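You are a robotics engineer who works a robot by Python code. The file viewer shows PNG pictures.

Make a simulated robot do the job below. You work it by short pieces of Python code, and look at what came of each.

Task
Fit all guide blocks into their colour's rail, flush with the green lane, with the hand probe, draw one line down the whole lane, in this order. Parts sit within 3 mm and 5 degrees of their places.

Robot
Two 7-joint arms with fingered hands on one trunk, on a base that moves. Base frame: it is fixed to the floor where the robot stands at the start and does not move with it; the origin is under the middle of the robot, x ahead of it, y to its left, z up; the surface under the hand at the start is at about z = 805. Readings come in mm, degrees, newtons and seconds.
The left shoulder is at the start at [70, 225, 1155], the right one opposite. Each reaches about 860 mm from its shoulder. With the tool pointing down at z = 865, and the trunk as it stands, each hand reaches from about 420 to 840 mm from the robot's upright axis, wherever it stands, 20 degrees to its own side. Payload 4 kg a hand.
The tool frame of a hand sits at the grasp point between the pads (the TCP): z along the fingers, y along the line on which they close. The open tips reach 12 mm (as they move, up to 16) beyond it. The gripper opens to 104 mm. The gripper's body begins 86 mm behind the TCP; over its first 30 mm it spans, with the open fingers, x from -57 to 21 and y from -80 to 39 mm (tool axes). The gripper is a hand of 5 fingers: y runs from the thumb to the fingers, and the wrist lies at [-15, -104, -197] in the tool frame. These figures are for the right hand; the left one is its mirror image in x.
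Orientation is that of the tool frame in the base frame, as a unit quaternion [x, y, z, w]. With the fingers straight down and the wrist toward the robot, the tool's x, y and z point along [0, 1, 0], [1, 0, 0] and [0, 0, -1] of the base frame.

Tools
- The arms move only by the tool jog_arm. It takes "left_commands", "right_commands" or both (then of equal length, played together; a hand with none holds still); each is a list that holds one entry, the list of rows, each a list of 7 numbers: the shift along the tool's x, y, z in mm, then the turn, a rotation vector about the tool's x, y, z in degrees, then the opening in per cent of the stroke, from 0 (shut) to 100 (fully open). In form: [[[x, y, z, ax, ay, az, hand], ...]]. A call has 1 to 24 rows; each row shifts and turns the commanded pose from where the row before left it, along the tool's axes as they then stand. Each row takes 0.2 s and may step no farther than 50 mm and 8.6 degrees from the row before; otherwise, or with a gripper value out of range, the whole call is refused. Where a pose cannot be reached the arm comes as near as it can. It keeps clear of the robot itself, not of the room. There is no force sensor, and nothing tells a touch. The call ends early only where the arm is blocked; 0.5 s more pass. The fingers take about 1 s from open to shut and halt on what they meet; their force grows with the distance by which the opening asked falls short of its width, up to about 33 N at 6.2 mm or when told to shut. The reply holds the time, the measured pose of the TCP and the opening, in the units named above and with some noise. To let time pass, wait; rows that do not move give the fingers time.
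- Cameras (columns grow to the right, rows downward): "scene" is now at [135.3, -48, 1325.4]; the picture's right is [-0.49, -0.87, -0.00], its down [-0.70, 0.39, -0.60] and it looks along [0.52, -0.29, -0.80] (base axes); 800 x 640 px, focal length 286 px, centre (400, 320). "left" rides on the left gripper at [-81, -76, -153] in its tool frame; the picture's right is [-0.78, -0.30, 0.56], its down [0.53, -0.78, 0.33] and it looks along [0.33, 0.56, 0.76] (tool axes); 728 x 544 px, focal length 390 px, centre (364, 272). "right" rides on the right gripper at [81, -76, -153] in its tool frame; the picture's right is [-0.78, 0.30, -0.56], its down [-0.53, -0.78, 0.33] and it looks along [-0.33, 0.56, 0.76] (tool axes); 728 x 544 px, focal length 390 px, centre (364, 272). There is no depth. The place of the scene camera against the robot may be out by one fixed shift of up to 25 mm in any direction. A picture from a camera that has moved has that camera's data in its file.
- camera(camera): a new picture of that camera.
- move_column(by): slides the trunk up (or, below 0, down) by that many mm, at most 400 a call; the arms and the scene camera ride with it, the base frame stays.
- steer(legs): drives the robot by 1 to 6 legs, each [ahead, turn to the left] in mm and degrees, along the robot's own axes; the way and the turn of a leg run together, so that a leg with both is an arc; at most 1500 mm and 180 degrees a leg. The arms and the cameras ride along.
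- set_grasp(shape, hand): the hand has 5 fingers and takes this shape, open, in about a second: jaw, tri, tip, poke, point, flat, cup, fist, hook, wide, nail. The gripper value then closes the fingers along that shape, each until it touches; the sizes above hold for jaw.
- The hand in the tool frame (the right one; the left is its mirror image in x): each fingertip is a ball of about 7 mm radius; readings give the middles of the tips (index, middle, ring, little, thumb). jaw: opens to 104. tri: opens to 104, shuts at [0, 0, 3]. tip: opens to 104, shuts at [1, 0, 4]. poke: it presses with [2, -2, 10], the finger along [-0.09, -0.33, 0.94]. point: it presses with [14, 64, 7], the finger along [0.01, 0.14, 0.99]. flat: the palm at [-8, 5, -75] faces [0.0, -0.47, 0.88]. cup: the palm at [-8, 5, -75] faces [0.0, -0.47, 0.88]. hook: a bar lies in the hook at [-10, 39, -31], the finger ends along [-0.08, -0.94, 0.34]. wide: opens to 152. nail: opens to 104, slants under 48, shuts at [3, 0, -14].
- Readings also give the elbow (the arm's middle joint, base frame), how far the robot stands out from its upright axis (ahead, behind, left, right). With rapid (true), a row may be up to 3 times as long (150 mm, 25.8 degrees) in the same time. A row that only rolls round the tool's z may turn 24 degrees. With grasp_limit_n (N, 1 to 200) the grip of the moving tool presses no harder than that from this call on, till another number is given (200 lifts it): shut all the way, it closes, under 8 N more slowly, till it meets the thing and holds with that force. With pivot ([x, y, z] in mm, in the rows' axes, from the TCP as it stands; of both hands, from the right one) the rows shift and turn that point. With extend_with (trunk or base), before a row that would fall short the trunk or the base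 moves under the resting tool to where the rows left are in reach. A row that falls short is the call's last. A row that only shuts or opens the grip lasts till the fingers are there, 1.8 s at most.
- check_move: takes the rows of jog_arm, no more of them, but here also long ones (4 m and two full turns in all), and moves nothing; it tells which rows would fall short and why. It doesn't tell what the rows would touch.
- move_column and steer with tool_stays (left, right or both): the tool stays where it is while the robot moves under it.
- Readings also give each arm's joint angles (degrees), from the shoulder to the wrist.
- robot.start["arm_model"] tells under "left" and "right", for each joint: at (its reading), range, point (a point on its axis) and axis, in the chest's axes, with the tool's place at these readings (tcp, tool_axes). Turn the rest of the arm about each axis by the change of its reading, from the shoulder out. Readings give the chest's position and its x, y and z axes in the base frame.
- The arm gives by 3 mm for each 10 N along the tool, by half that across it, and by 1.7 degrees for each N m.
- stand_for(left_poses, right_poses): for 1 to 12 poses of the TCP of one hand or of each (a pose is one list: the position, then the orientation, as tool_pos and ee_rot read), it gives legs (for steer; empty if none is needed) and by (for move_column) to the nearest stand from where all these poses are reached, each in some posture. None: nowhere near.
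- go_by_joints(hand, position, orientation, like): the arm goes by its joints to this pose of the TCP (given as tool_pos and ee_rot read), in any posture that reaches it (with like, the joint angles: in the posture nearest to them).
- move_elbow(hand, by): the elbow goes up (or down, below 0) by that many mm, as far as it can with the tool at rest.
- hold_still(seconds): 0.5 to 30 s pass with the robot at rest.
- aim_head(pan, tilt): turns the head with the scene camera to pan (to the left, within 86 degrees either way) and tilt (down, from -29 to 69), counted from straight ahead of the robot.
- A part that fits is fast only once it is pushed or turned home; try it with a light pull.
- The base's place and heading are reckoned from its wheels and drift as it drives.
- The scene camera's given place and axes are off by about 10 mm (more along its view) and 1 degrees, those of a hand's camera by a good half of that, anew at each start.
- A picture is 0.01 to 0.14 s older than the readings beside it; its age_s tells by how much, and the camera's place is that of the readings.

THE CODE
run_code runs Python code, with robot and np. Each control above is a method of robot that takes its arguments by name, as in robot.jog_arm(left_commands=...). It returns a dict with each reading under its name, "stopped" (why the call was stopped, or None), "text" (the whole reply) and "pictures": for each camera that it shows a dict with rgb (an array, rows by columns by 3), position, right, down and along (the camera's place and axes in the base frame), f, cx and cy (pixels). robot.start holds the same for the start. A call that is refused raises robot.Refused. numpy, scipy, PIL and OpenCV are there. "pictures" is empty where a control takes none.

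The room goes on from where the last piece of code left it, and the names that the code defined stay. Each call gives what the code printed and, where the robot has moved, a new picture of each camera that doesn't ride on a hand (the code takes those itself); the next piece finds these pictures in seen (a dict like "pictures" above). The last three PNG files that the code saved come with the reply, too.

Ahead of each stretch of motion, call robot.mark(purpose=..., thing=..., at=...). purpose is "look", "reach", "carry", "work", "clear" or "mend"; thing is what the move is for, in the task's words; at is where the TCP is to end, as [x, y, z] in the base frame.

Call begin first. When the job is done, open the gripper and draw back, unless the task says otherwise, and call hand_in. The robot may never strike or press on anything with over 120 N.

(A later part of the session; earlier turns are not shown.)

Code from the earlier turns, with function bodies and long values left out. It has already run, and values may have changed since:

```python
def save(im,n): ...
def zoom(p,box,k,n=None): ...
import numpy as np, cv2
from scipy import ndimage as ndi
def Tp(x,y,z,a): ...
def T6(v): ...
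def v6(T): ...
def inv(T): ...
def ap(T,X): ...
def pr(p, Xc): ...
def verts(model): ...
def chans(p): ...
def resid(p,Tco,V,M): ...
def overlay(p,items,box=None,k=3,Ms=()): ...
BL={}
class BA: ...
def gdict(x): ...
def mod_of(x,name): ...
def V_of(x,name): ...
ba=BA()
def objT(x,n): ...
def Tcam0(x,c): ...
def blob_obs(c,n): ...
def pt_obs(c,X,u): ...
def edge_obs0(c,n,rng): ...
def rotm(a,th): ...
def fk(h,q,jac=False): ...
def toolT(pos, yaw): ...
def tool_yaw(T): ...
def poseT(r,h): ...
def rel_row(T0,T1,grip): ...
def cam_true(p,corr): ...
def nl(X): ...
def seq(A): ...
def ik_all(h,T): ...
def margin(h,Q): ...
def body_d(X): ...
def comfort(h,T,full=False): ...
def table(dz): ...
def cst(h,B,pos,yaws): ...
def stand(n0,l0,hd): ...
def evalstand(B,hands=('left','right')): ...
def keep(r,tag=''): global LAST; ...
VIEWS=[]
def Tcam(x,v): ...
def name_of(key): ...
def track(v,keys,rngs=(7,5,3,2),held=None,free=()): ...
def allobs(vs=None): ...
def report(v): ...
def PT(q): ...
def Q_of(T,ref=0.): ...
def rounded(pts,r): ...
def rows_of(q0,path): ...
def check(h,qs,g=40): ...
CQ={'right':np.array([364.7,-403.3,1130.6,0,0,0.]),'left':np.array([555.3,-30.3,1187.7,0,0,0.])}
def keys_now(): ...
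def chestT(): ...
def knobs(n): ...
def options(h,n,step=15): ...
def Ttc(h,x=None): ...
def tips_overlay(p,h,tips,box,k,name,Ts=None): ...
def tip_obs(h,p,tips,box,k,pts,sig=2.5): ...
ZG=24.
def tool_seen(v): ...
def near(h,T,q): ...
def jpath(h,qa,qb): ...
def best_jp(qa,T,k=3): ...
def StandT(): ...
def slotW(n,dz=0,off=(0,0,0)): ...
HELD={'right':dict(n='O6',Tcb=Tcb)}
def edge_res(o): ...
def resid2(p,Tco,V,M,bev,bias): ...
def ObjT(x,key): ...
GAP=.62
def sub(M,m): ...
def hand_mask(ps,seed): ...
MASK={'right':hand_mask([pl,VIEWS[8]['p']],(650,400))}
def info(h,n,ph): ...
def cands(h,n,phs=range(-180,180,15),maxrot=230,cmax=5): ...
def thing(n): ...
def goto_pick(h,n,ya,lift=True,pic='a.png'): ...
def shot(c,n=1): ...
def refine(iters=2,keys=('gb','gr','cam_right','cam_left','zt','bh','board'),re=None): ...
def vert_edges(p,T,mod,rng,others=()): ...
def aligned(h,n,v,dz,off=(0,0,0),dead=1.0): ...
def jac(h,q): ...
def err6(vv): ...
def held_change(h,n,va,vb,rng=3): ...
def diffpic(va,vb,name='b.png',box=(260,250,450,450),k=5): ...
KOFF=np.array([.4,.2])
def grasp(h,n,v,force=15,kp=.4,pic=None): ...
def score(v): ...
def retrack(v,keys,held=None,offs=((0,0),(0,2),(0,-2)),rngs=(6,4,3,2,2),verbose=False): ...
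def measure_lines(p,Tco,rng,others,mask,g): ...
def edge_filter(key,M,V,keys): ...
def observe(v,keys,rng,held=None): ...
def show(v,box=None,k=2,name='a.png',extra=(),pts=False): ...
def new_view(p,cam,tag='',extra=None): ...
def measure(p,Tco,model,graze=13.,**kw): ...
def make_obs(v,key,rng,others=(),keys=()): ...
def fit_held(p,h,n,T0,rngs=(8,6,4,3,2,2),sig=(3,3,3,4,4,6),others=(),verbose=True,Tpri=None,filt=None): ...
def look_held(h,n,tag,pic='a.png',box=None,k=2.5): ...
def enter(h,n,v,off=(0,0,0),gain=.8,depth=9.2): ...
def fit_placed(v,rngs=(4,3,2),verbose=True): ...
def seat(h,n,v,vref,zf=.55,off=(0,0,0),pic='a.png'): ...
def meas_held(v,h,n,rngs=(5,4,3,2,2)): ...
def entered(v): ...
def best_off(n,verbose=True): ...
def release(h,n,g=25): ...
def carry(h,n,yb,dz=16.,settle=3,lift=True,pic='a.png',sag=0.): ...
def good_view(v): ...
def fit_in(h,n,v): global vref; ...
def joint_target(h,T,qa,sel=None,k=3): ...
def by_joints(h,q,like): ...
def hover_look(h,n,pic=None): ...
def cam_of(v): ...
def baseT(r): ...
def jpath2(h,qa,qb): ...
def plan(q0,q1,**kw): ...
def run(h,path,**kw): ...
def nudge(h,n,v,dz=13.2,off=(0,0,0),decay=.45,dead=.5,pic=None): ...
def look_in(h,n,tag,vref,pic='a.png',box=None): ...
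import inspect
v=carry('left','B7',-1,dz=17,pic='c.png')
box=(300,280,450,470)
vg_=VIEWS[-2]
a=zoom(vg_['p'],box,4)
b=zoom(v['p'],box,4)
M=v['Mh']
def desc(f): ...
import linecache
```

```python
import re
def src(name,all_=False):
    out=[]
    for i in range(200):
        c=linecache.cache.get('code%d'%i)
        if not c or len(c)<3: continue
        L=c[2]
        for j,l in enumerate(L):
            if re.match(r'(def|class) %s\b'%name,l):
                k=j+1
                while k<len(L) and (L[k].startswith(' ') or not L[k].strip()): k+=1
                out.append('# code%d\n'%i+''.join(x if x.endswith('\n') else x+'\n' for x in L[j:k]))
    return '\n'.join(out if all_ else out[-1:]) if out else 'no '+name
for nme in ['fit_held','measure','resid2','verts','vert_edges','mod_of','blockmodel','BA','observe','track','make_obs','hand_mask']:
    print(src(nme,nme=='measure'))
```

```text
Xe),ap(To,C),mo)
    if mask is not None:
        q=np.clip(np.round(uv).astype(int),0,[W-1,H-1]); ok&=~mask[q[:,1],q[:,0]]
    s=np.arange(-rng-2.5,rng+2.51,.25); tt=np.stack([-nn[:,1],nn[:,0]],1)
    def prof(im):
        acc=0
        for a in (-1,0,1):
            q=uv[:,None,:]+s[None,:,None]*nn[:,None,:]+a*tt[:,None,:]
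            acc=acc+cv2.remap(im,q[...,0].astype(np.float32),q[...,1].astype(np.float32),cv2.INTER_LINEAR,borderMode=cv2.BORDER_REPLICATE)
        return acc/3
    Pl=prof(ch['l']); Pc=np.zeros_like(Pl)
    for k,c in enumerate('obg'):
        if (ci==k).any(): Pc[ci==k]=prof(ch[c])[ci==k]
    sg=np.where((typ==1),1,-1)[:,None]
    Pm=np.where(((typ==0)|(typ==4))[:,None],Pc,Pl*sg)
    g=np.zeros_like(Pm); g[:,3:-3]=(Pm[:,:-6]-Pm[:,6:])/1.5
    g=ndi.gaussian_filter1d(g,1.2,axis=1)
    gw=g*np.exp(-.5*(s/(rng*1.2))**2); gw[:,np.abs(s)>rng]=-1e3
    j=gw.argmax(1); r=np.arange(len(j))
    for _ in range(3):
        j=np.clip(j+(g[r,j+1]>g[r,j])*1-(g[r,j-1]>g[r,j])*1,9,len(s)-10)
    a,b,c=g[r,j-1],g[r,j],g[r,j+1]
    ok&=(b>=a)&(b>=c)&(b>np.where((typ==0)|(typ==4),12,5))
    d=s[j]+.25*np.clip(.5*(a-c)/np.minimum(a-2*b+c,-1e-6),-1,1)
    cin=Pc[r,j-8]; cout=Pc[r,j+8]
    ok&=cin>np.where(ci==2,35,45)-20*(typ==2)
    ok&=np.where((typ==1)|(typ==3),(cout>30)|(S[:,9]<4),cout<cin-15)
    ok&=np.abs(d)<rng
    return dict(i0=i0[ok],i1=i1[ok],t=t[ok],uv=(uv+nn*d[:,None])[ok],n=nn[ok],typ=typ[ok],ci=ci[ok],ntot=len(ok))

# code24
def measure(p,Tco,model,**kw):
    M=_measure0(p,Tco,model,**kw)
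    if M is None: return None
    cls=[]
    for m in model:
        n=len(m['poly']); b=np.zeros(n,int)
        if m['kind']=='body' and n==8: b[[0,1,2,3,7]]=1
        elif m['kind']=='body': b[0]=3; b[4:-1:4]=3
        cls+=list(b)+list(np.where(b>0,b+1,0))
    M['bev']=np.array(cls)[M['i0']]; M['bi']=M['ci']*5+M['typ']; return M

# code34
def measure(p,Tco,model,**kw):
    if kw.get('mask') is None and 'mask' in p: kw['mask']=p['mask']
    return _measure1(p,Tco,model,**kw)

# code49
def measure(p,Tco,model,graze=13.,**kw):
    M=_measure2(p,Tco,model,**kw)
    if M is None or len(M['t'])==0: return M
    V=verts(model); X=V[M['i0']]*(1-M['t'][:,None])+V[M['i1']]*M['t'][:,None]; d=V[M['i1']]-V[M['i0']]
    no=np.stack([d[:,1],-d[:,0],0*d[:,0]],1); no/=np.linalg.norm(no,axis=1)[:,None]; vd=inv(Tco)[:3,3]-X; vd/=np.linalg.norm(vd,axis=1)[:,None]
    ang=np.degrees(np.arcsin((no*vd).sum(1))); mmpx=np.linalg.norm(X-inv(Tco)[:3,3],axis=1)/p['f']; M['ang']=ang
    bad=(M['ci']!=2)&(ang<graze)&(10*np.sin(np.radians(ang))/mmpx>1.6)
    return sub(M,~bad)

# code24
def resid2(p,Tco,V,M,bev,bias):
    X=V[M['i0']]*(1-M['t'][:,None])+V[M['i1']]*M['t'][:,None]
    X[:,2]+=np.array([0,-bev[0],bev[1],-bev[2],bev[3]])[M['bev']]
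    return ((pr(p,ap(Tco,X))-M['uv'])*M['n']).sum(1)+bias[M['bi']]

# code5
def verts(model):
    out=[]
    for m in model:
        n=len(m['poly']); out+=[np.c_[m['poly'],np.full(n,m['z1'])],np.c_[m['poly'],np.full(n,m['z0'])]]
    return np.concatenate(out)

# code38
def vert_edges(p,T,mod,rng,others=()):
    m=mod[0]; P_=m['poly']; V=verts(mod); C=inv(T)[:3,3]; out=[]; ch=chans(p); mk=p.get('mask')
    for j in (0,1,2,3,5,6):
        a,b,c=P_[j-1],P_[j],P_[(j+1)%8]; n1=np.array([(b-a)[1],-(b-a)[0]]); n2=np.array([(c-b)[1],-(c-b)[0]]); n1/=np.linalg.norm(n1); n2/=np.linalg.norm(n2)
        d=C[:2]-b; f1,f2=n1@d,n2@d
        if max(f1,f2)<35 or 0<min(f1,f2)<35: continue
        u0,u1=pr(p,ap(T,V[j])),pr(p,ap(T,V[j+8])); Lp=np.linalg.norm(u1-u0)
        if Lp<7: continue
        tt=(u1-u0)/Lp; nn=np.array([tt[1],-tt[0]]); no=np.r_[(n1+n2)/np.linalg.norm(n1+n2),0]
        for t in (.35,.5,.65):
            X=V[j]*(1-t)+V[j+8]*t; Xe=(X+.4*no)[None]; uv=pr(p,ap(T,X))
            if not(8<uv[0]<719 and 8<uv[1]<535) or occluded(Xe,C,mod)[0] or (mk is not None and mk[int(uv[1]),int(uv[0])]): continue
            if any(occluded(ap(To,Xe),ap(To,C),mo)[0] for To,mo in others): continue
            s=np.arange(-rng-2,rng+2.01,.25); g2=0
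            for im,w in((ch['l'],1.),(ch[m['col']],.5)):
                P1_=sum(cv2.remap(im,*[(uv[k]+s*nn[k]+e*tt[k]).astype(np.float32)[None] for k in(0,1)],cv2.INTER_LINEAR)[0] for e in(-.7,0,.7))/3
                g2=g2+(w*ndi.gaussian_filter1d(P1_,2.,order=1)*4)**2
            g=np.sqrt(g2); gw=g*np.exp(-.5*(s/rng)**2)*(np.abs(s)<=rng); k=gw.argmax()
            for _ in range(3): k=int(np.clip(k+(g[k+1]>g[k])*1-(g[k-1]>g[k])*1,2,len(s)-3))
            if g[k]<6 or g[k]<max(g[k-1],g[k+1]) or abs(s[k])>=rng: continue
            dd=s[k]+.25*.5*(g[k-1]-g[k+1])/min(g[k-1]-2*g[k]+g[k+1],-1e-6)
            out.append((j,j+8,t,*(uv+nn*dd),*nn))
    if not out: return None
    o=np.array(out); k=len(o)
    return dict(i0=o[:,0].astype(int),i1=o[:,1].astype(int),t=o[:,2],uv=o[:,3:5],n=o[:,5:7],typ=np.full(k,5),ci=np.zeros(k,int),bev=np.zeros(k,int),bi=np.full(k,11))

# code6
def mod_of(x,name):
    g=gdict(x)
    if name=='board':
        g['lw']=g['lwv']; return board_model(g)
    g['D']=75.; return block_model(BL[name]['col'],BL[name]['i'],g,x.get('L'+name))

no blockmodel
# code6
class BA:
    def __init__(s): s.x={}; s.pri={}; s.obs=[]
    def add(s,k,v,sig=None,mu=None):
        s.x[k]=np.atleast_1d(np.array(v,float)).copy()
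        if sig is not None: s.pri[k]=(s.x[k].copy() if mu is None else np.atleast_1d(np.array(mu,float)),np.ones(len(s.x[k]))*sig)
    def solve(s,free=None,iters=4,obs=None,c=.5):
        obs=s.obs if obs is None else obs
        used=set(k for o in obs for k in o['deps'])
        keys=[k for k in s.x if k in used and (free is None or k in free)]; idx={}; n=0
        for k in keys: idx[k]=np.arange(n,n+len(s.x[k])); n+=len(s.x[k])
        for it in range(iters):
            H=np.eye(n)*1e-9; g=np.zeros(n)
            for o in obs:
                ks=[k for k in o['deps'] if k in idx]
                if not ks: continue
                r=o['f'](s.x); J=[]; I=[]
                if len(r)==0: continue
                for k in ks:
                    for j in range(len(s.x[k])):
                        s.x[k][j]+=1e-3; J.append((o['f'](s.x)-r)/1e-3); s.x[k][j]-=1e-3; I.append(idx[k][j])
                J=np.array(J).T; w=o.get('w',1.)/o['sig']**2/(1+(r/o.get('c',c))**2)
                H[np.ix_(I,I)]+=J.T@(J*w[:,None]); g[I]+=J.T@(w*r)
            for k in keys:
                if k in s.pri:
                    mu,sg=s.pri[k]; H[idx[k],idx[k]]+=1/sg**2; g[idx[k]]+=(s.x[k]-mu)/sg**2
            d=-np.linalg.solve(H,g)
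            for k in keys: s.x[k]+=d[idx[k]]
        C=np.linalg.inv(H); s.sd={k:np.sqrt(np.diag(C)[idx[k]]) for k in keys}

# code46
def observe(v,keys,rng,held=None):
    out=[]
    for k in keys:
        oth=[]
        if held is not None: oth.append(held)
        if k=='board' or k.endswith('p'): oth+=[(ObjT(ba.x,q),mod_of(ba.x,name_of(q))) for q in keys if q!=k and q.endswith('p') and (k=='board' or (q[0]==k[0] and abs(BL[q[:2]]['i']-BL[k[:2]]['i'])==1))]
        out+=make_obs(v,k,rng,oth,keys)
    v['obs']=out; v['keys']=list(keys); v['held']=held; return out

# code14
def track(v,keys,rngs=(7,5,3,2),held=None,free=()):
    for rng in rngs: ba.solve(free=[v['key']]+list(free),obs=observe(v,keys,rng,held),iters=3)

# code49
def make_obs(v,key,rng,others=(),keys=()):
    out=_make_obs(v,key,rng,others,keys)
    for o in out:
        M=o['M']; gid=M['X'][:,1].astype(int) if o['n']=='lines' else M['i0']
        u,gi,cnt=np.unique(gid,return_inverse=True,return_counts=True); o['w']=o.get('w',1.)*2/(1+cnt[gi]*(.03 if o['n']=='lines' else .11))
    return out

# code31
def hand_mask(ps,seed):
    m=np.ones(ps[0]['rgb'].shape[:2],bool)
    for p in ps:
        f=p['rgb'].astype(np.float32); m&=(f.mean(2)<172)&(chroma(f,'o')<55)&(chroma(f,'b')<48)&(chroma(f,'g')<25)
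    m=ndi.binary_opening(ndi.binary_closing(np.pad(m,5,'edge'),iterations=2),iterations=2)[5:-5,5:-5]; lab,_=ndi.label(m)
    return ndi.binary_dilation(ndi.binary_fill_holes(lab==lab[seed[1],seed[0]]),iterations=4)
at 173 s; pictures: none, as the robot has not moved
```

```python
print(src('fit_held',True)[-3500:]); print(src('measure',True).split('# code24')[0][-5200:-1500]); print(src('chroma'),src('chans'),src('block_model'))
```

```text
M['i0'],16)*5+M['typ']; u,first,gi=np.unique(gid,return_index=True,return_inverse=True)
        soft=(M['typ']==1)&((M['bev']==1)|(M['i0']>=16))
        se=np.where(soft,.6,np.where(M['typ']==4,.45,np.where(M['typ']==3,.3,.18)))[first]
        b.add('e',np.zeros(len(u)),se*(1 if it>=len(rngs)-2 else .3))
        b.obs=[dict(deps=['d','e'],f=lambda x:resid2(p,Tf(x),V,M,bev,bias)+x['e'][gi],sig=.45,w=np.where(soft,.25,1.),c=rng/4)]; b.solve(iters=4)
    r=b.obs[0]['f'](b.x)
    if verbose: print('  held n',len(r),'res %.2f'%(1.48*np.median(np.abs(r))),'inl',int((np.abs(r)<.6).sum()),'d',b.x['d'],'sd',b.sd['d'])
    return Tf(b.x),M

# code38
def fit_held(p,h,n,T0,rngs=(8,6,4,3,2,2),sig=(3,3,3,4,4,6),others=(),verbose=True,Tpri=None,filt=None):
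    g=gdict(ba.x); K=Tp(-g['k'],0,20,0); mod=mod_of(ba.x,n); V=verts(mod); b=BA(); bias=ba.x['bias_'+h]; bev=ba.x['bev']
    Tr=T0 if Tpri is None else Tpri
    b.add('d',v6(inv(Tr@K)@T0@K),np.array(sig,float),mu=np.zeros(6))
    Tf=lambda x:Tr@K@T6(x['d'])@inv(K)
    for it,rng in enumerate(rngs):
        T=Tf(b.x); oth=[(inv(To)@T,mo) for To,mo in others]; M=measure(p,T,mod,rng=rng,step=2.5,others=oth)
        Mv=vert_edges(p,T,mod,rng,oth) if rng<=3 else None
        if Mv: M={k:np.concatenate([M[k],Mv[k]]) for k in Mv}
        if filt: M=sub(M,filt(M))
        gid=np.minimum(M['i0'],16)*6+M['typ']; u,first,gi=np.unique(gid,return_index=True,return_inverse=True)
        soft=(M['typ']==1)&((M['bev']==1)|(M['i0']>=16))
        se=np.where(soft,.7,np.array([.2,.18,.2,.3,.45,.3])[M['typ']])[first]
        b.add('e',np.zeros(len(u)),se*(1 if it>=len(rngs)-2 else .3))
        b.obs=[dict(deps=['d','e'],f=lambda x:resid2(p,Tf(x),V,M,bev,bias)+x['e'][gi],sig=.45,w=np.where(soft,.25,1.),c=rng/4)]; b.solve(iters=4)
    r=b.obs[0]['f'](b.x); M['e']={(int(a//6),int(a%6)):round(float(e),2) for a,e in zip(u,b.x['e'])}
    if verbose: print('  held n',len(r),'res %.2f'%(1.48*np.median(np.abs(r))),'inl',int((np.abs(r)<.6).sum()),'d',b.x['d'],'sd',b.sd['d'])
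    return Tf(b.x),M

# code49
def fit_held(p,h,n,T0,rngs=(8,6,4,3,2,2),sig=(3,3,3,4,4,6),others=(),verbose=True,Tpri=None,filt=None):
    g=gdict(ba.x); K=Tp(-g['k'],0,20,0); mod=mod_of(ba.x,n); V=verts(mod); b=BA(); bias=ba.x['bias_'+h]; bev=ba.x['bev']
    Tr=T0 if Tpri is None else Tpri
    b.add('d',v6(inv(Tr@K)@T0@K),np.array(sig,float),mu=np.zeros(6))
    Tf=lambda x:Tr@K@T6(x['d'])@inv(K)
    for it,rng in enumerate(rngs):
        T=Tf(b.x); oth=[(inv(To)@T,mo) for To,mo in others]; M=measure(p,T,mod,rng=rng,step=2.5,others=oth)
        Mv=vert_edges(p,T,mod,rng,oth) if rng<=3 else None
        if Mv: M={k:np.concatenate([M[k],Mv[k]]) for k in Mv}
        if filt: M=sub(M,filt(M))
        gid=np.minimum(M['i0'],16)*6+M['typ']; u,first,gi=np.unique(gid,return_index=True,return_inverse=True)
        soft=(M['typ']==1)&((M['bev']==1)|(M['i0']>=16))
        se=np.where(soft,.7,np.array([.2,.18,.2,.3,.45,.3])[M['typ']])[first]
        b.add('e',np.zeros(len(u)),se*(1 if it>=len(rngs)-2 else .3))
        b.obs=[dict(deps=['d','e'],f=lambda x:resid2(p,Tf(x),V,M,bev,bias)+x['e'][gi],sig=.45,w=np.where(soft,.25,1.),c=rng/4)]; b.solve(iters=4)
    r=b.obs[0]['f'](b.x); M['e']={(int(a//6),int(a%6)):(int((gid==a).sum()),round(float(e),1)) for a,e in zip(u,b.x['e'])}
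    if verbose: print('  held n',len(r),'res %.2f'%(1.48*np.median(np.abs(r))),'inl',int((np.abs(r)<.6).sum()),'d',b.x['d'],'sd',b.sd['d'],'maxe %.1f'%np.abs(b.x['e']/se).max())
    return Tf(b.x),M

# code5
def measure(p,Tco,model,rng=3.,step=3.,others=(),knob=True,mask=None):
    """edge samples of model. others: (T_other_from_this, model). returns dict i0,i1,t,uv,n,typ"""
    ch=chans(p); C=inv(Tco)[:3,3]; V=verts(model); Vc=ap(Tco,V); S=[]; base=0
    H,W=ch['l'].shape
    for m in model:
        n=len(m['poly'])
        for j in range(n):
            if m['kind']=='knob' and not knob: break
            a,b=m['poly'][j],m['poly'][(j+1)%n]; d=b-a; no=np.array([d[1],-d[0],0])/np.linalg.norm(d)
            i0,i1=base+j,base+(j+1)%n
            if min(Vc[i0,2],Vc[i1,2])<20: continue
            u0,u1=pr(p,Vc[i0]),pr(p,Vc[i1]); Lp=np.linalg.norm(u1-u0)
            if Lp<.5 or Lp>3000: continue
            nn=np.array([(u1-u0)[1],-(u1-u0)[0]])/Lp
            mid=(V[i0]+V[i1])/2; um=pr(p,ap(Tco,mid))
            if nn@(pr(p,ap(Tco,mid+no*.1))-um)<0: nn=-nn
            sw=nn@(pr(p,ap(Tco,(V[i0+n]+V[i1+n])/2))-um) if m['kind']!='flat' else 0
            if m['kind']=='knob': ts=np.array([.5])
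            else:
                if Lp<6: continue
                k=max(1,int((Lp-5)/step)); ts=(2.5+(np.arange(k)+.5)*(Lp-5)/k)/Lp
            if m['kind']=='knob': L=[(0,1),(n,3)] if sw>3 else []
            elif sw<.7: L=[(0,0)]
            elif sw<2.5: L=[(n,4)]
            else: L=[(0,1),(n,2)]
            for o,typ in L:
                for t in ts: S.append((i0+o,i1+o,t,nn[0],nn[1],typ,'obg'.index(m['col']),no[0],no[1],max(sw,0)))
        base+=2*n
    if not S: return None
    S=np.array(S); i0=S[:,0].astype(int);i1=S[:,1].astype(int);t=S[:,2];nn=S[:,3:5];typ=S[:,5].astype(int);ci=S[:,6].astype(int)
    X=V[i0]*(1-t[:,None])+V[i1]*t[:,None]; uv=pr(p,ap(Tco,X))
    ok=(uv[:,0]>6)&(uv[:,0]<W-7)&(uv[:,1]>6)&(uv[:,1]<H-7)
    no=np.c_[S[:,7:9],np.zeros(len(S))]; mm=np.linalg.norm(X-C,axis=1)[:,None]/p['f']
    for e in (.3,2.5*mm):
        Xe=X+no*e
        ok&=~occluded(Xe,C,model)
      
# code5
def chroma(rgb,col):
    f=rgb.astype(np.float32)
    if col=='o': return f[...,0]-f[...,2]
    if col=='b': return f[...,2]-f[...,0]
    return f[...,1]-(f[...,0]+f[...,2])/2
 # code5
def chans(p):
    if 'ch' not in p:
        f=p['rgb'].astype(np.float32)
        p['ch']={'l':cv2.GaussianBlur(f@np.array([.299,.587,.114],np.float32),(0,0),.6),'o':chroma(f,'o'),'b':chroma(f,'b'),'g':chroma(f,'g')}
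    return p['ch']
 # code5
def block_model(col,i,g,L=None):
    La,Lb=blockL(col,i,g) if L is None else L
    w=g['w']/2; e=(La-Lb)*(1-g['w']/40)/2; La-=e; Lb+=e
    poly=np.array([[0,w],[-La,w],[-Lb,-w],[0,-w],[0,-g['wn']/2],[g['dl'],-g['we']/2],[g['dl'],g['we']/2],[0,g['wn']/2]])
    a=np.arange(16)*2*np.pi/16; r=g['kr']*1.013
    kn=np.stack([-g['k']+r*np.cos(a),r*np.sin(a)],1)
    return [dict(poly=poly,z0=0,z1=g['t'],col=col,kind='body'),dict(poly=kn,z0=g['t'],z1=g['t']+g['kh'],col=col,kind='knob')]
at 173 s; pictures: none, as the robot has not moved
```

```python
KA=np.arange(40)*2*np.pi/40
def knob_pts():
    g=gdict(ba.x); return np.c_[-g['k']+(g['kr']-.5)*np.cos(KA),(g['kr']-.5)*np.sin(KA),np.full(40,g['t']+g['kh']-.5)]
def knob_edges(p,T,col,rng=4.):
    g=gdict(ba.x); X=knob_pts(); uv=pr(p,ap(T,X)); c=uv.mean(0); tt=np.roll(uv,-1,0)-np.roll(uv,1,0); tt/=np.linalg.norm(tt,axis=1)[:,None]
    nn=np.c_[tt[:,1],-tt[:,0]]; nn*=np.sign(((uv-c)*nn).sum(1))[:,None]
    dn=pr(p,ap(T,X-[0,0,1]))-uv; sw=(dn*nn).sum(1)/np.linalg.norm(dn,axis=1)
    s=np.arange(-rng-3,rng+3.01,.25); im=chans(p)[col]; out={}
    for j in range(40):
        if sw[j]>.15: continue
        P_=sum(cv2.remap(im,*[(uv[j,k]+s*nn[j,k]+e*tt[j,k]).astype(np.float32)[None] for k in(0,1)],cv2.INTER_LINEAR)[0] for e in(-1,0,1))/3
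        gr=-ndi.gaussian_filter1d(P_,2.5,order=1)*4; k=(gr*(np.abs(s)<=rng)).argmax()
        if abs(s[k])>=rng or gr[k]<8: continue
        cin,cout=P_[k-10],P_[k+10]
        if cin<35 or cout>22 or cin-cout<28: continue
        d=s[k]+.25*.5*(gr[k-1]-gr[k+1])/min(gr[k-1]-2*gr[k]+gr[k+1],-1e-6)
        out[j]=(uv[j]+d*nn[j],nn[j],d)
    return out
def fit_held(p,h,n,T0,rngs=(8,6,4,3,2,2),sig=(3,3,3,4,4,6),others=(),verbose=True,Tpri=None,filt=None):
    g=gdict(ba.x); K=Tp(-g['k'],0,20,0); mod=mod_of(ba.x,n); V=verts(mod); b=BA(); bias=ba.x['bias_'+h]; bev=ba.x['bev']
    Tr=T0 if Tpri is None else Tpri
    b.add('d',v6(inv(Tr@K)@T0@K),np.array(sig,float),mu=np.zeros(6))
    Tf=lambda x:Tr@K@T6(x['d'])@inv(K)
    ko=[]; H_=HELD.get(h); kn=0
    if H_ and H_['n']==n and 'kref' in H_:
        k1=knob_edges(p,H_['Tg'],BL[n]['col']); js=[j for j in k1 if j in H_['kref']]; kn=len(js)
        if kn>=4:
            Xk=knob_pts()[js]; U=np.array([k1[j][0] for j in js]); N=np.array([k1[j][1] for j in js]); D0=np.array([H_['kref'][j][2] for j in js])
            b.add('ke',np.zeros(3),np.array([.2,.2,.3]))
            ko=[dict(deps=['d','ke'],f=lambda x:((pr(p,ap(Tf(x),Xk))+x['ke'][:2]-U)*N).sum(1)+D0+x['ke'][2],sig=.35,c=.7)]
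    for it,rng in enumerate(rngs):
        T=Tf(b.x); oth=[(inv(To)@T,mo) for To,mo in others]; M=measure(p,T,mod,rng=rng,step=2.5,others=oth)
        Mv=vert_edges(p,T,mod,rng,oth) if rng<=3 else None
        if Mv: M={k:np.concatenate([M[k],Mv[k]]) for k in Mv}
        if filt: M=sub(M,filt(M))
        gid=np.minimum(M['i0'],16)*6+M['typ']; u,first,gi=np.unique(gid,return_index=True,return_inverse=True)
        soft=(M['typ']==1)&((M['bev']==1)|(M['i0']>=16))
        se=np.where(soft,.7,np.array([.2,.18,.2,.3,.45,.3])[M['typ']])[first]
        b.add('e',np.zeros(len(u)),se*(1 if it>=len(rngs)-2 else .3))
        b.obs=[dict(deps=['d','e'],f=lambda x:resid2(p,Tf(x),V,M,bev,bias)+x['e'][gi],sig=.45,w=np.where(soft,.25,1.),c=rng/4)]+ko; b.solve(iters=4)
    r=b.obs[0]['f'](b.x); M['e']={(int(a//6),int(a%6)):(int((gid==a).sum()),round(float(e),1)) for a,e in zip(u,b.x['e'])}
    if verbose: print('  held n',len(r),'res %.2f'%(1.48*np.median(np.abs(r))),'inl',int((np.abs(r)<.6).sum()),'d',b.x['d'],'sd',b.sd['d'],'maxe %.1f'%np.abs(b.x['e']/se).max(),'knob',kn,b.x.get('ke'),np.abs(ko[0]['f'](b.x)).mean().round(2) if ko else '')
    return Tf(b.x),M
HELD['left']['kref']=k0=knob_edges(vg_['p'],HELD['left']['Tg'],'b'); k1=knob_edges(v['p'],HELD['left']['Tg'],'b')
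for j in range(40):
    if j in k0 or j in k1: print(j,(k0.get(j) or k1.get(j))[1],k0[j][2].round(2) if j in k0 else None,k1[j][2].round(2) if j in k1 else None)
HELD['left']['Tcb']=HELD['left']['Tg']
T=meas_held(v,'left','B7',rngs=(7,5,4,3,2,2)); print(v['Mh']['e'], vg_.get('Mh'))
v['e']=inv(slotW('B7',0,(-GAP,0,0)))@Tcam(ba.x,v)@T; print(v6(v['e']))
save(overlay(v['p'],[(T,mod_of(ba.x,'B7'))],box,5,[v['Mh']]),'b.png')
```

```text
0 [-0.32 -0.95] 0.54 None
1 [-0.47 -0.88] 0.39 0.17
2 [-0.6 -0.8] 0.29 0.12
3 [-0.71 -0.71] 0.32 -0.07
4 [-0.79 -0.61] 0.29 -0.09
5 [-0.86 -0.51] 0.22 0.07
6 [-0.92 -0.4 ] 0.27 0.13
7 [-0.96 -0.29] 0.28 0.17
8 [-0.98 -0.18] 0.07 0.27
9 [-1.   -0.06] -0.12 0.24
10 [-1.    0.06] -0.09 0.27
11 [-0.98  0.2 ] -0.17 0.21
12 [-0.94  0.33] -0.29 0.07
13 [-0.88  0.47] -0.58 None
14 [-0.79  0.62] -0.83 None
15 [-0.66  0.75] -0.78 None
18 [-0.11  0.99] None -1.39
36 [ 0.44 -0.9 ] 1.18 0.63
37 [ 0.25 -0.97] 0.67 0.2
38 [ 0.05 -1.  ] 0.48 -0.14
39 [-0.14 -0.99] 0.47 None
  held n 126 res 0.09 inl 120 d [ 0.03  0.38 -0.04 -0.41  0.69  1.61] sd [0.11 0.17 0.26 0.4  0.44 0.21] maxe 1.4 knob 15 [ 0.08  0.16 -0.22] 0.14
{(1, 5): (3, -0.3), (2, 1): (14, 0.4), (3, 0): (2, 0.1), (3, 5): (3, 0.3), (4, 1): (2, 0.1), (9, 0): (31, -0.1), (9, 2): (28, -0.1), (10, 0): (23, 0.1), (10, 2): (14, -0.3), (12, 0): (4, 0.1), (16, 1): (2, 0.3)} None
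[ 0.97  0.03 14.86 -0.75  1.1   1.87]
at 173 s; pictures: b.png
```

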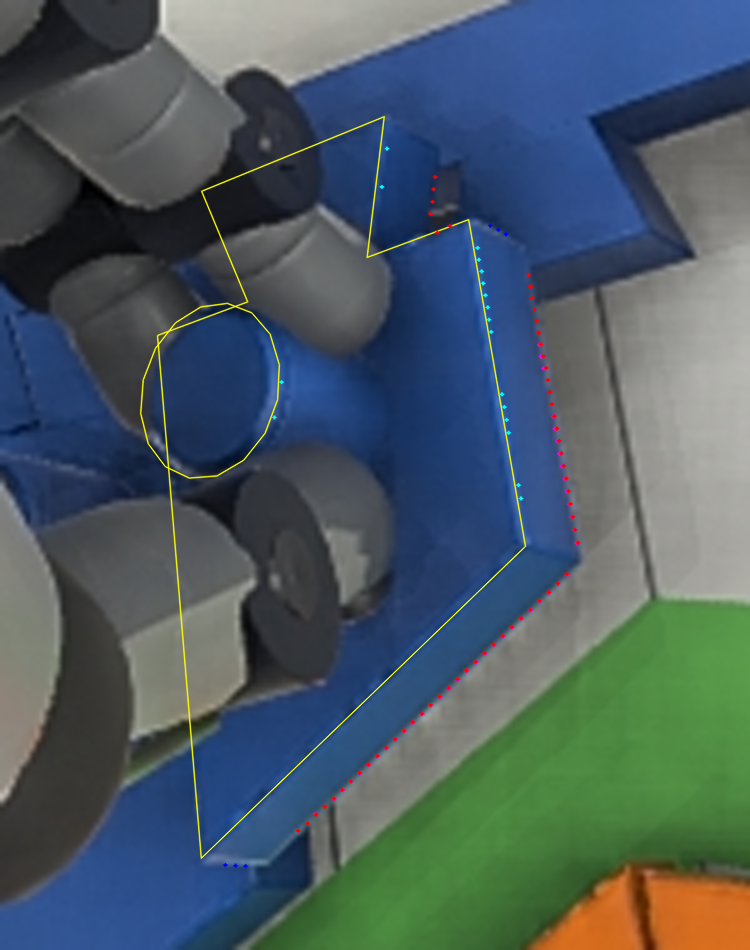

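```python
_grasp0=grasp
def grasp(h,n,v,**kw):
    vg=_grasp0(h,n,v,**kw); HELD[h]['kref']=knob_edges(vg['p'],HELD[h]['Tg'],BL[n]['col']); return vg
v,ok=fit_in('left','B7',v); print(ok)
```

```text
aim y -0.00 turn 0.00 least margin 0.58 [(1, array([-0.59,  0.43, -1.42]))]
  nudge [-0.18  0.22 -1.73 -1.88 -0.76  0.18]
left rows 2 t 173.5 cmd [ 449.6  -247.83  849.81   -4.93   -0.76    0.18] err(tool) [-0.68  1.15  0.83 -0.29 -0.05 -0.31] gap 6.2 q [35, 31, -75, 117, 7, -113, 113] chest z 1271.3
  held n 134 res 0.09 inl 126 d [ 0.08  0.41 -0.12 -0.51  0.43  1.54] sd [0.11 0.16 0.26 0.39 0.42 0.2 ] maxe 1.7 knob 13 [ 0.08  0.18 -0.26] 0.14
v80 left at slot [-0.07 -0.79 -1.91  0.1   0.09  0.01] board:520/0.16 lines:29/0.22 B1:37/0.37 B2:60/0.19 B3:86/0.31 B4p:66/0.17 B9:146/0.34
  BLOCK off its place [ 0.77 -0.64 13.73 -0.41  0.03  0.08] tool err [ 0.28 -1.26 -1.5  -0.17 -0.28  0.42] view sd [0.06 0.09 0.06]
  enter [-0.45  0.69 -1.33 -0.08  0.    0.  ]
left rows 3 t 174.4 cmd [ 449.16 -247.14  845.29   -5.01   -0.76    0.18] err(tool) [-1.28  1.05  0.4  -0.13 -0.06  0.01] gap 6.3 q [35, 31, -76, 117, 6, -112, 113] chest z 1270.5
  tips [[-9.5, 10.0, 4.4], [8.7, 9.3, 4.3], [0.0, -12.2, 2.7]]
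  v81 entering in-hand change [ 0.03  0.18 -0.27 -0.05 -0.12  0.49] 
  BLOCK off its place [-0.11 -0.09  9.2  -0.46 -0.05  0.09] tool err [-0.07 -1.3  -1.25]
left rows 2 t 175.1 cmd [ 449.24 -247.09  836.63   -5.08   -0.76    0.18] err(tool) [-0.88  2.65  0.27 -0.13 -0.06 -0.05] gap 6.3 q [34, 31, -76, 116, 6, -111, 113] chest z 1270.5
  v82 seated in-hand change [-0.12 -0.07  0.23  0.57 -0.12  0.46] 
  BLOCK off its place [ 0.43 -0.15  1.29  0.15 -0.05  0.05] tool err [ 0.51 -1.57 -1.02]
True
at 175 s; pictures: scene, a.png, b.png
```

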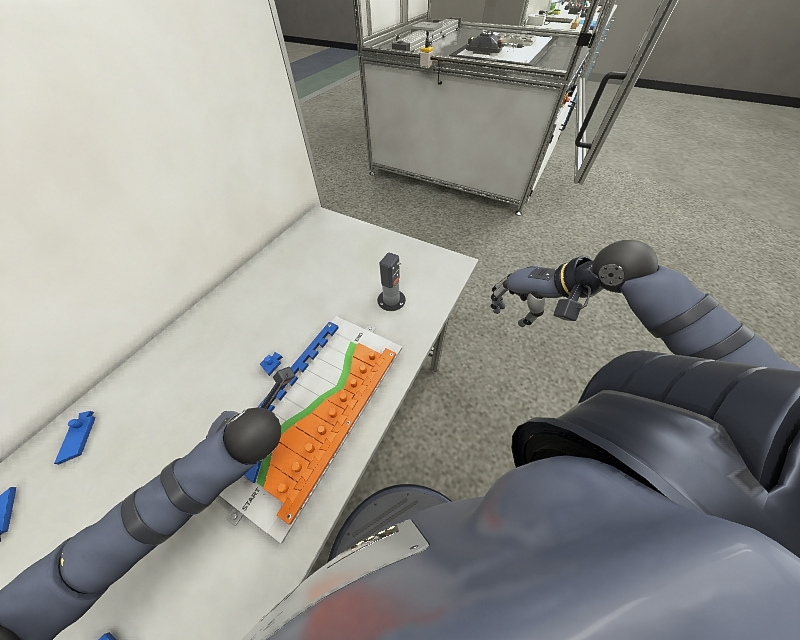

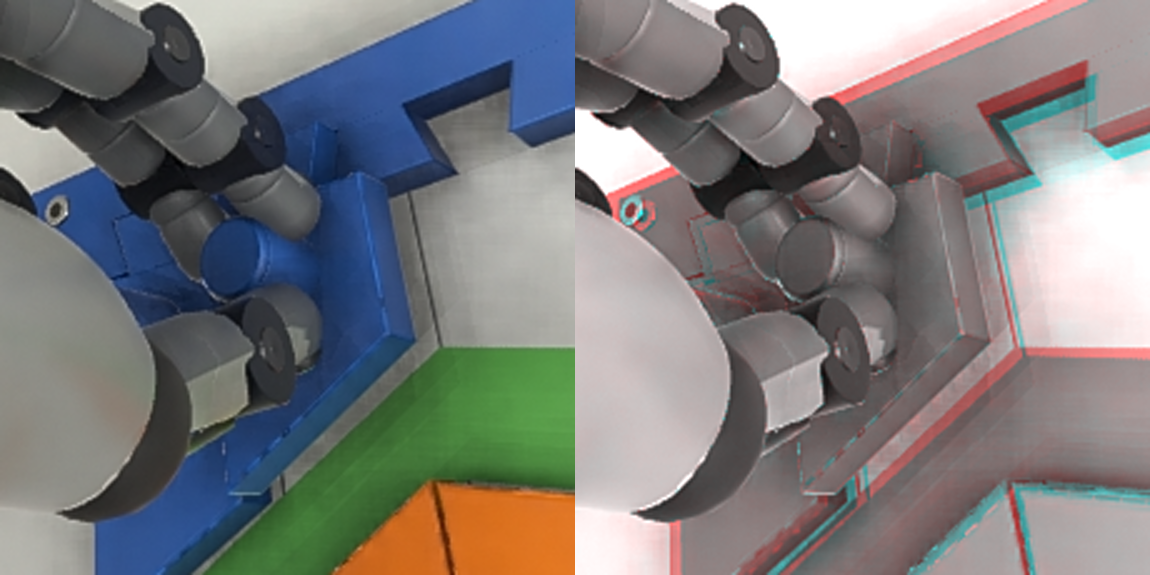

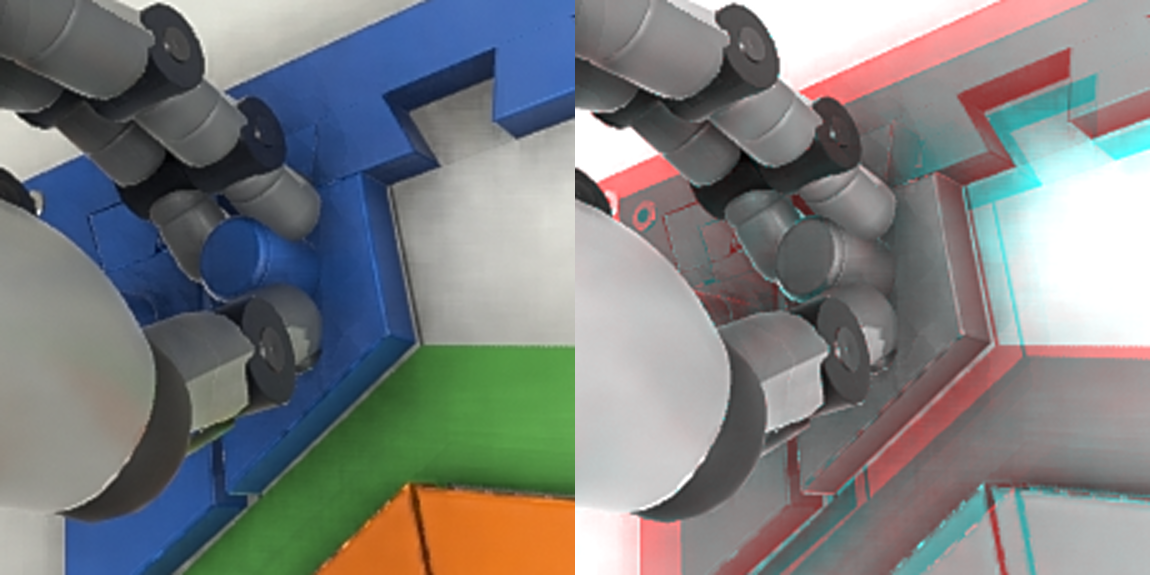

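```python
for n in ['B9']:
    print(n, knobs(n)[0][:3,3], knobs(n)[1][:3,3]); 
    for c in cands('left',n,range(-90,61,15)): print('   ',c)
print(src('info'))
print('board frame of B9 knob',inv(objT(ba.x,'board'))@StandT()@knobs('B9')[0][:,3])
```

```text
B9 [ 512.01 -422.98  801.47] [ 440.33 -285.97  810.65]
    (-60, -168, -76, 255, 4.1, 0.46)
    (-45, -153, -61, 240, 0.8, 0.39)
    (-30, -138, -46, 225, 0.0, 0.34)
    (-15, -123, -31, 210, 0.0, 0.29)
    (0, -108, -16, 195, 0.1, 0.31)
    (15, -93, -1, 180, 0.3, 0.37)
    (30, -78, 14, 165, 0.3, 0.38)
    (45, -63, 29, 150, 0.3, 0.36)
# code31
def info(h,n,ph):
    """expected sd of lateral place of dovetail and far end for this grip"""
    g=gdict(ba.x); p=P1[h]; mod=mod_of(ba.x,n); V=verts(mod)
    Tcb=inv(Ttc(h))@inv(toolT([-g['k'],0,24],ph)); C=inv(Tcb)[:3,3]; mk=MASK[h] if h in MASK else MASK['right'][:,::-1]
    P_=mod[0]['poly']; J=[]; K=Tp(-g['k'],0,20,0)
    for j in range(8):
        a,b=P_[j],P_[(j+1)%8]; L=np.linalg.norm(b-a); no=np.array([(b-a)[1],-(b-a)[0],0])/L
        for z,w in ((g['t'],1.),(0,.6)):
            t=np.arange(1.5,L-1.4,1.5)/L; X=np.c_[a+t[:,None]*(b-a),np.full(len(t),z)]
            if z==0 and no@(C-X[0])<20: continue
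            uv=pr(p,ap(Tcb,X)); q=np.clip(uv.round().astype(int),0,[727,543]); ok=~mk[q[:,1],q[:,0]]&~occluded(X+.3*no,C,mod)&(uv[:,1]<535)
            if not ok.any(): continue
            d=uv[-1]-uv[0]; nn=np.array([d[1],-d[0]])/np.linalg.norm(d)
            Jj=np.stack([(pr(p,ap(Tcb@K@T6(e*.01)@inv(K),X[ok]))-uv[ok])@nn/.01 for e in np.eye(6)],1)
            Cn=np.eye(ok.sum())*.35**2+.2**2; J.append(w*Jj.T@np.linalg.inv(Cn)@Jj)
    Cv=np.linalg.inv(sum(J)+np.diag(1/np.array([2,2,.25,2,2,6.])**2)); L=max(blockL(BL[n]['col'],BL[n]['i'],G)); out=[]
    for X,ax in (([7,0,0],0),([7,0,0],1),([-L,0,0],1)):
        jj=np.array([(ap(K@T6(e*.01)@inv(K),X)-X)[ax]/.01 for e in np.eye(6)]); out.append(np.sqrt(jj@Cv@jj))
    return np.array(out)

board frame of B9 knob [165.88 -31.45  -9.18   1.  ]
at 175 s; pictures: scene
```

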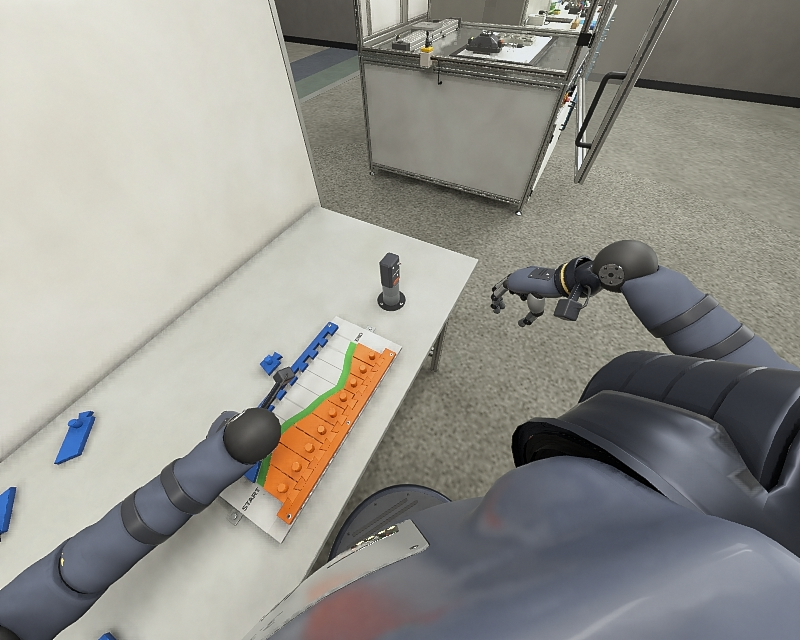

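```python
release('left','B7')
v=goto_pick('left','B9',-103,pic='a.png')
```

```text
left rows 1 t 176.6 cmd [ 449.24 -247.09  836.63   -5.08   -0.76    0.18] err(tool) [-0.87  2.75 -0.03 -0.13 -0.06 -0.05] gap 24.9 q [34, 31, -76, 116, 6, -111, 113] chest z 1270.5
left rows 13 t 179.8 cmd [ 512.01 -422.98  865.47 -103.      0.      0.  ] err(tool) [-1.53  1.41 -0.53 -0.11  0.01 -0.14] gap 37.2 q [65, 33, -89, 82, 73, -38, -4] chest z 1272.7
v83 left hover B9 [-0.48  0.35  0.39 -0.06 -0.1  -0.  ] board:521/0.43 lines:87/0.04 O5p:49/0.35 O8p:68/0.55 B9:108/0.16
  tool seen - cmd [-1.23 -0.43  0.21  0.21 -0.2   0.19]
at 180 s; pictures: scene, a.png
```

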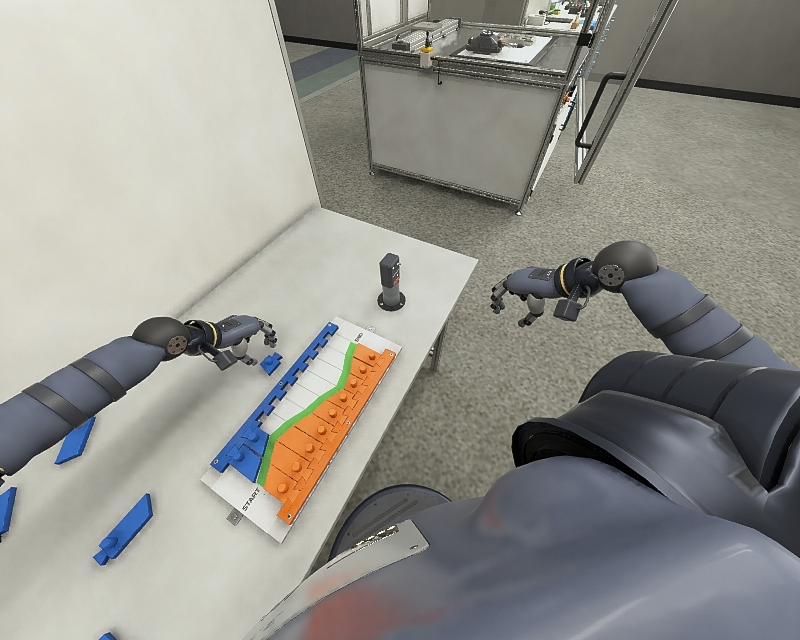

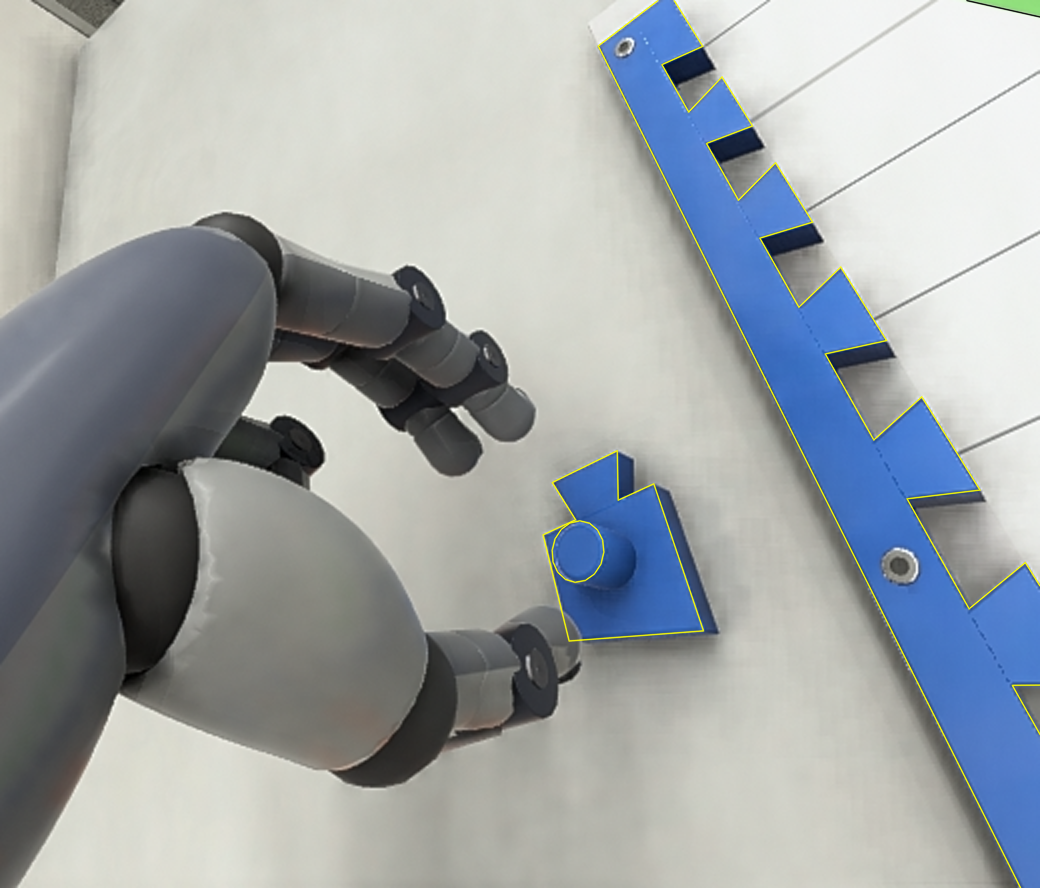

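```python
vg=grasp('left','B9',v,pic='a.png')
v=carry('left','B9',-11,dz=17,pic='c.png')
```

```text
left rows 4 t 181.7 cmd [ 512.94 -422.67  825.39 -103.      0.      0.  ] err(tool) [ 2.62  1.27  1.69 -0.11  0.01 -0.26] gap 16.2 q [62, 31, -91, 76, 74, -33, -8] chest z 1269.8
  tips [[-8.2, 14.4, 3.9], [9.2, 9.0, 3.8], [-0.5, -19.7, 2.9]]
v84 left grasp B9 [ 0.1  -0.2   0.61 -0.04 -0.06 -0.01] board:740/0.45 lines:81/0.04
  held n 102 res 0.12 inl 100 d [-1.56 -0.32 -0.01  0.12 -0.05 -0.14] sd [0.16 0.13 0.19 0.35 0.35 0.22] maxe 0.5 knob 0 None 
  knob foot in tool [-2.08 -1.34 21.85] sz 0.19 tool err [ 0.98 -0.38 -2.06]
Traceback (most recent call last):
  File "code103", line 1, in <module>
    vg=grasp('left','B9',v,pic='a.png')
  File "code100", line 3, in grasp
    vg=_grasp0(h,n,v,**kw); HELD[h]['kref']=knob_edges(vg['p'],HELD[h]['Tg'],BL[n]['col']); return vg
  File "code44", line 16, in grasp
    assert 4<r[h+'_finger_gap']<13 and np.abs(kf-[0,0,24]).max()<3.5 and len(M['t'])>40,'odd grasp'
           ^^^^^^^^^^^^^^^^^^^^^^^^^^^^^^^^^^^^^^^^^^^^^^^^^^^^^^^^^^^^^^^^^^^^^^^^^^^^
AssertionError: odd grasp
at 182 s; pictures: scene, a.png
```

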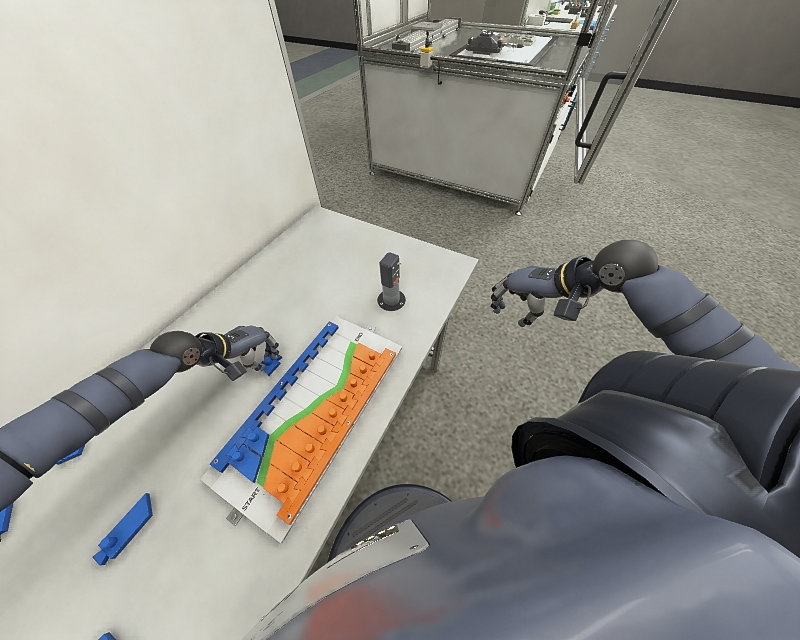

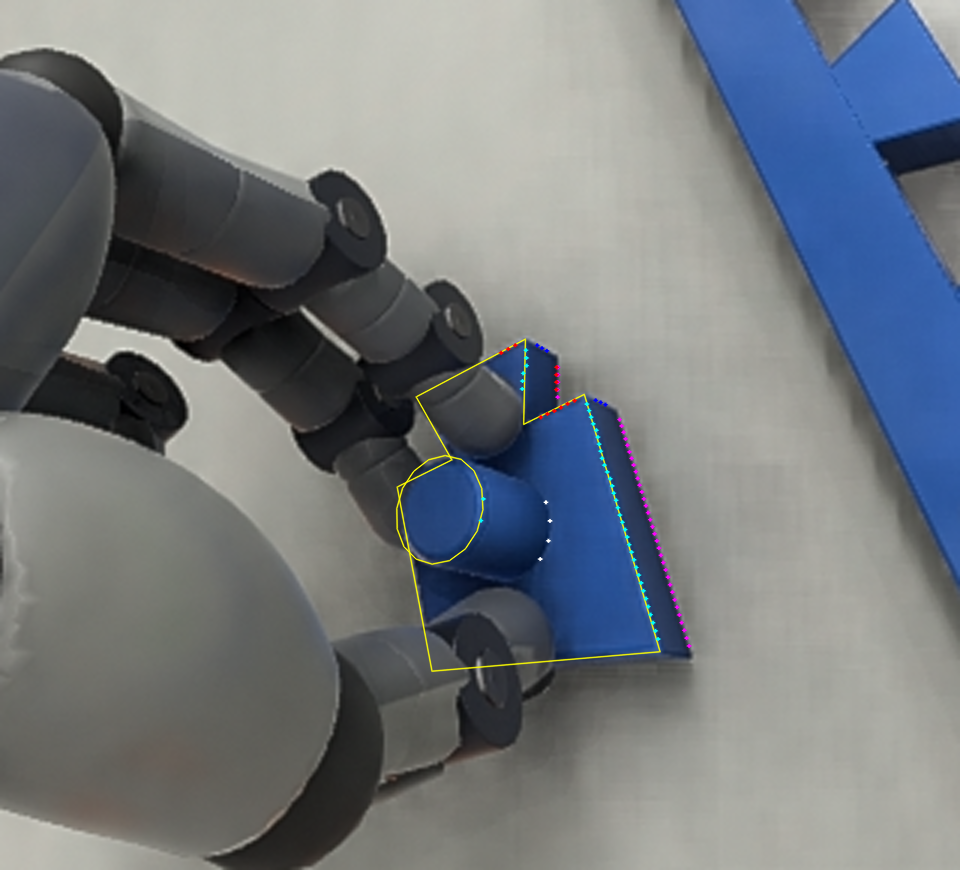

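```python
print(KOFF,ZG)
h='left'; n='B9'; q0=CQ[h]; q1=q0.copy(); q1[:3]+=PT(q0)[:3,:3]@[-1.8,-1.2,-2.2]
robot.mark(purpose='mend',thing=thing(n),at=[float(a) for a in q1[:3]])
r=run(h,[(q1,26),(q1,26),(q1,0)],grasp_limit_n=15); print('  tips',[r[h+'_fingertips'][k] for k in (0,1,4)])
def regrasp_look(h,n,pic='a.png'):
    T0=HELD.pop(h)['Tcb']; vp=VIEWS[-1]; Tw=Tcam(ba.x,vp)@T0
    vg=new_view(shot(h,2),h,'grasp '+n,dict(cq=CQ[h].copy(),mask=MASK[h])); track(vg,keys_now(),(7,5,3,2)); report(vg)
    T0=inv(Tcam(ba.x,vg))@Tw; sz=float(np.hypot(.15,min(.6,np.linalg.norm(ba.sd[vg['key']][:3])/1.7))) if vg['obs'] else .6
    T,M=fit_held(vg['p'],h,n,T0,sig=(3,3,sz,.4,.4,6)); HELD[h]=dict(n=n,Tcb=T,Tg=T,kref=knob_edges(vg['p'],T,BL[n]['col'])); vg['Tcb']=T
    print('  knob foot in tool',(Ttc(h)@T@Tp(-gdict(ba.x)['k'],0,0,0))[:3,3])
    save(overlay(vg['p'],[(T,mod_of(ba.x,n))],(200,190,520,480),3,[M]),pic); return vg
vg=regrasp_look(h,n)
```

```text
[0.4 0.2] 24.0
left rows 3 t 183.5 cmd [ 511.45 -421.1   827.59 -103.      0.      0.  ] err(tool) [ 2.11 -0.38  1.59 -0.11  0.01 -0.26] gap 9.7 q [62, 31, -91, 77, 74, -34, -7] chest z 1269.8
  tips [[-9.0, 12.3, 2.7], [9.4, 6.5, 4.1], [0.5, -15.5, 3.2]]
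v85 left grasp B9 [-1.21  0.28  0.5  -0.02 -0.06 -0.  ] board:678/0.47 lines:83/0.05
  held n 119 res 0.13 inl 114 d [-0.19 -2.5  -0.09  0.05  0.02 -2.57] sd [0.15 0.12 0.18 0.36 0.33 0.2 ] maxe 1.6 knob 0 None 
  knob foot in tool [-2.91 -0.4  23.84]
at 184 s; pictures: scene, a.png
```

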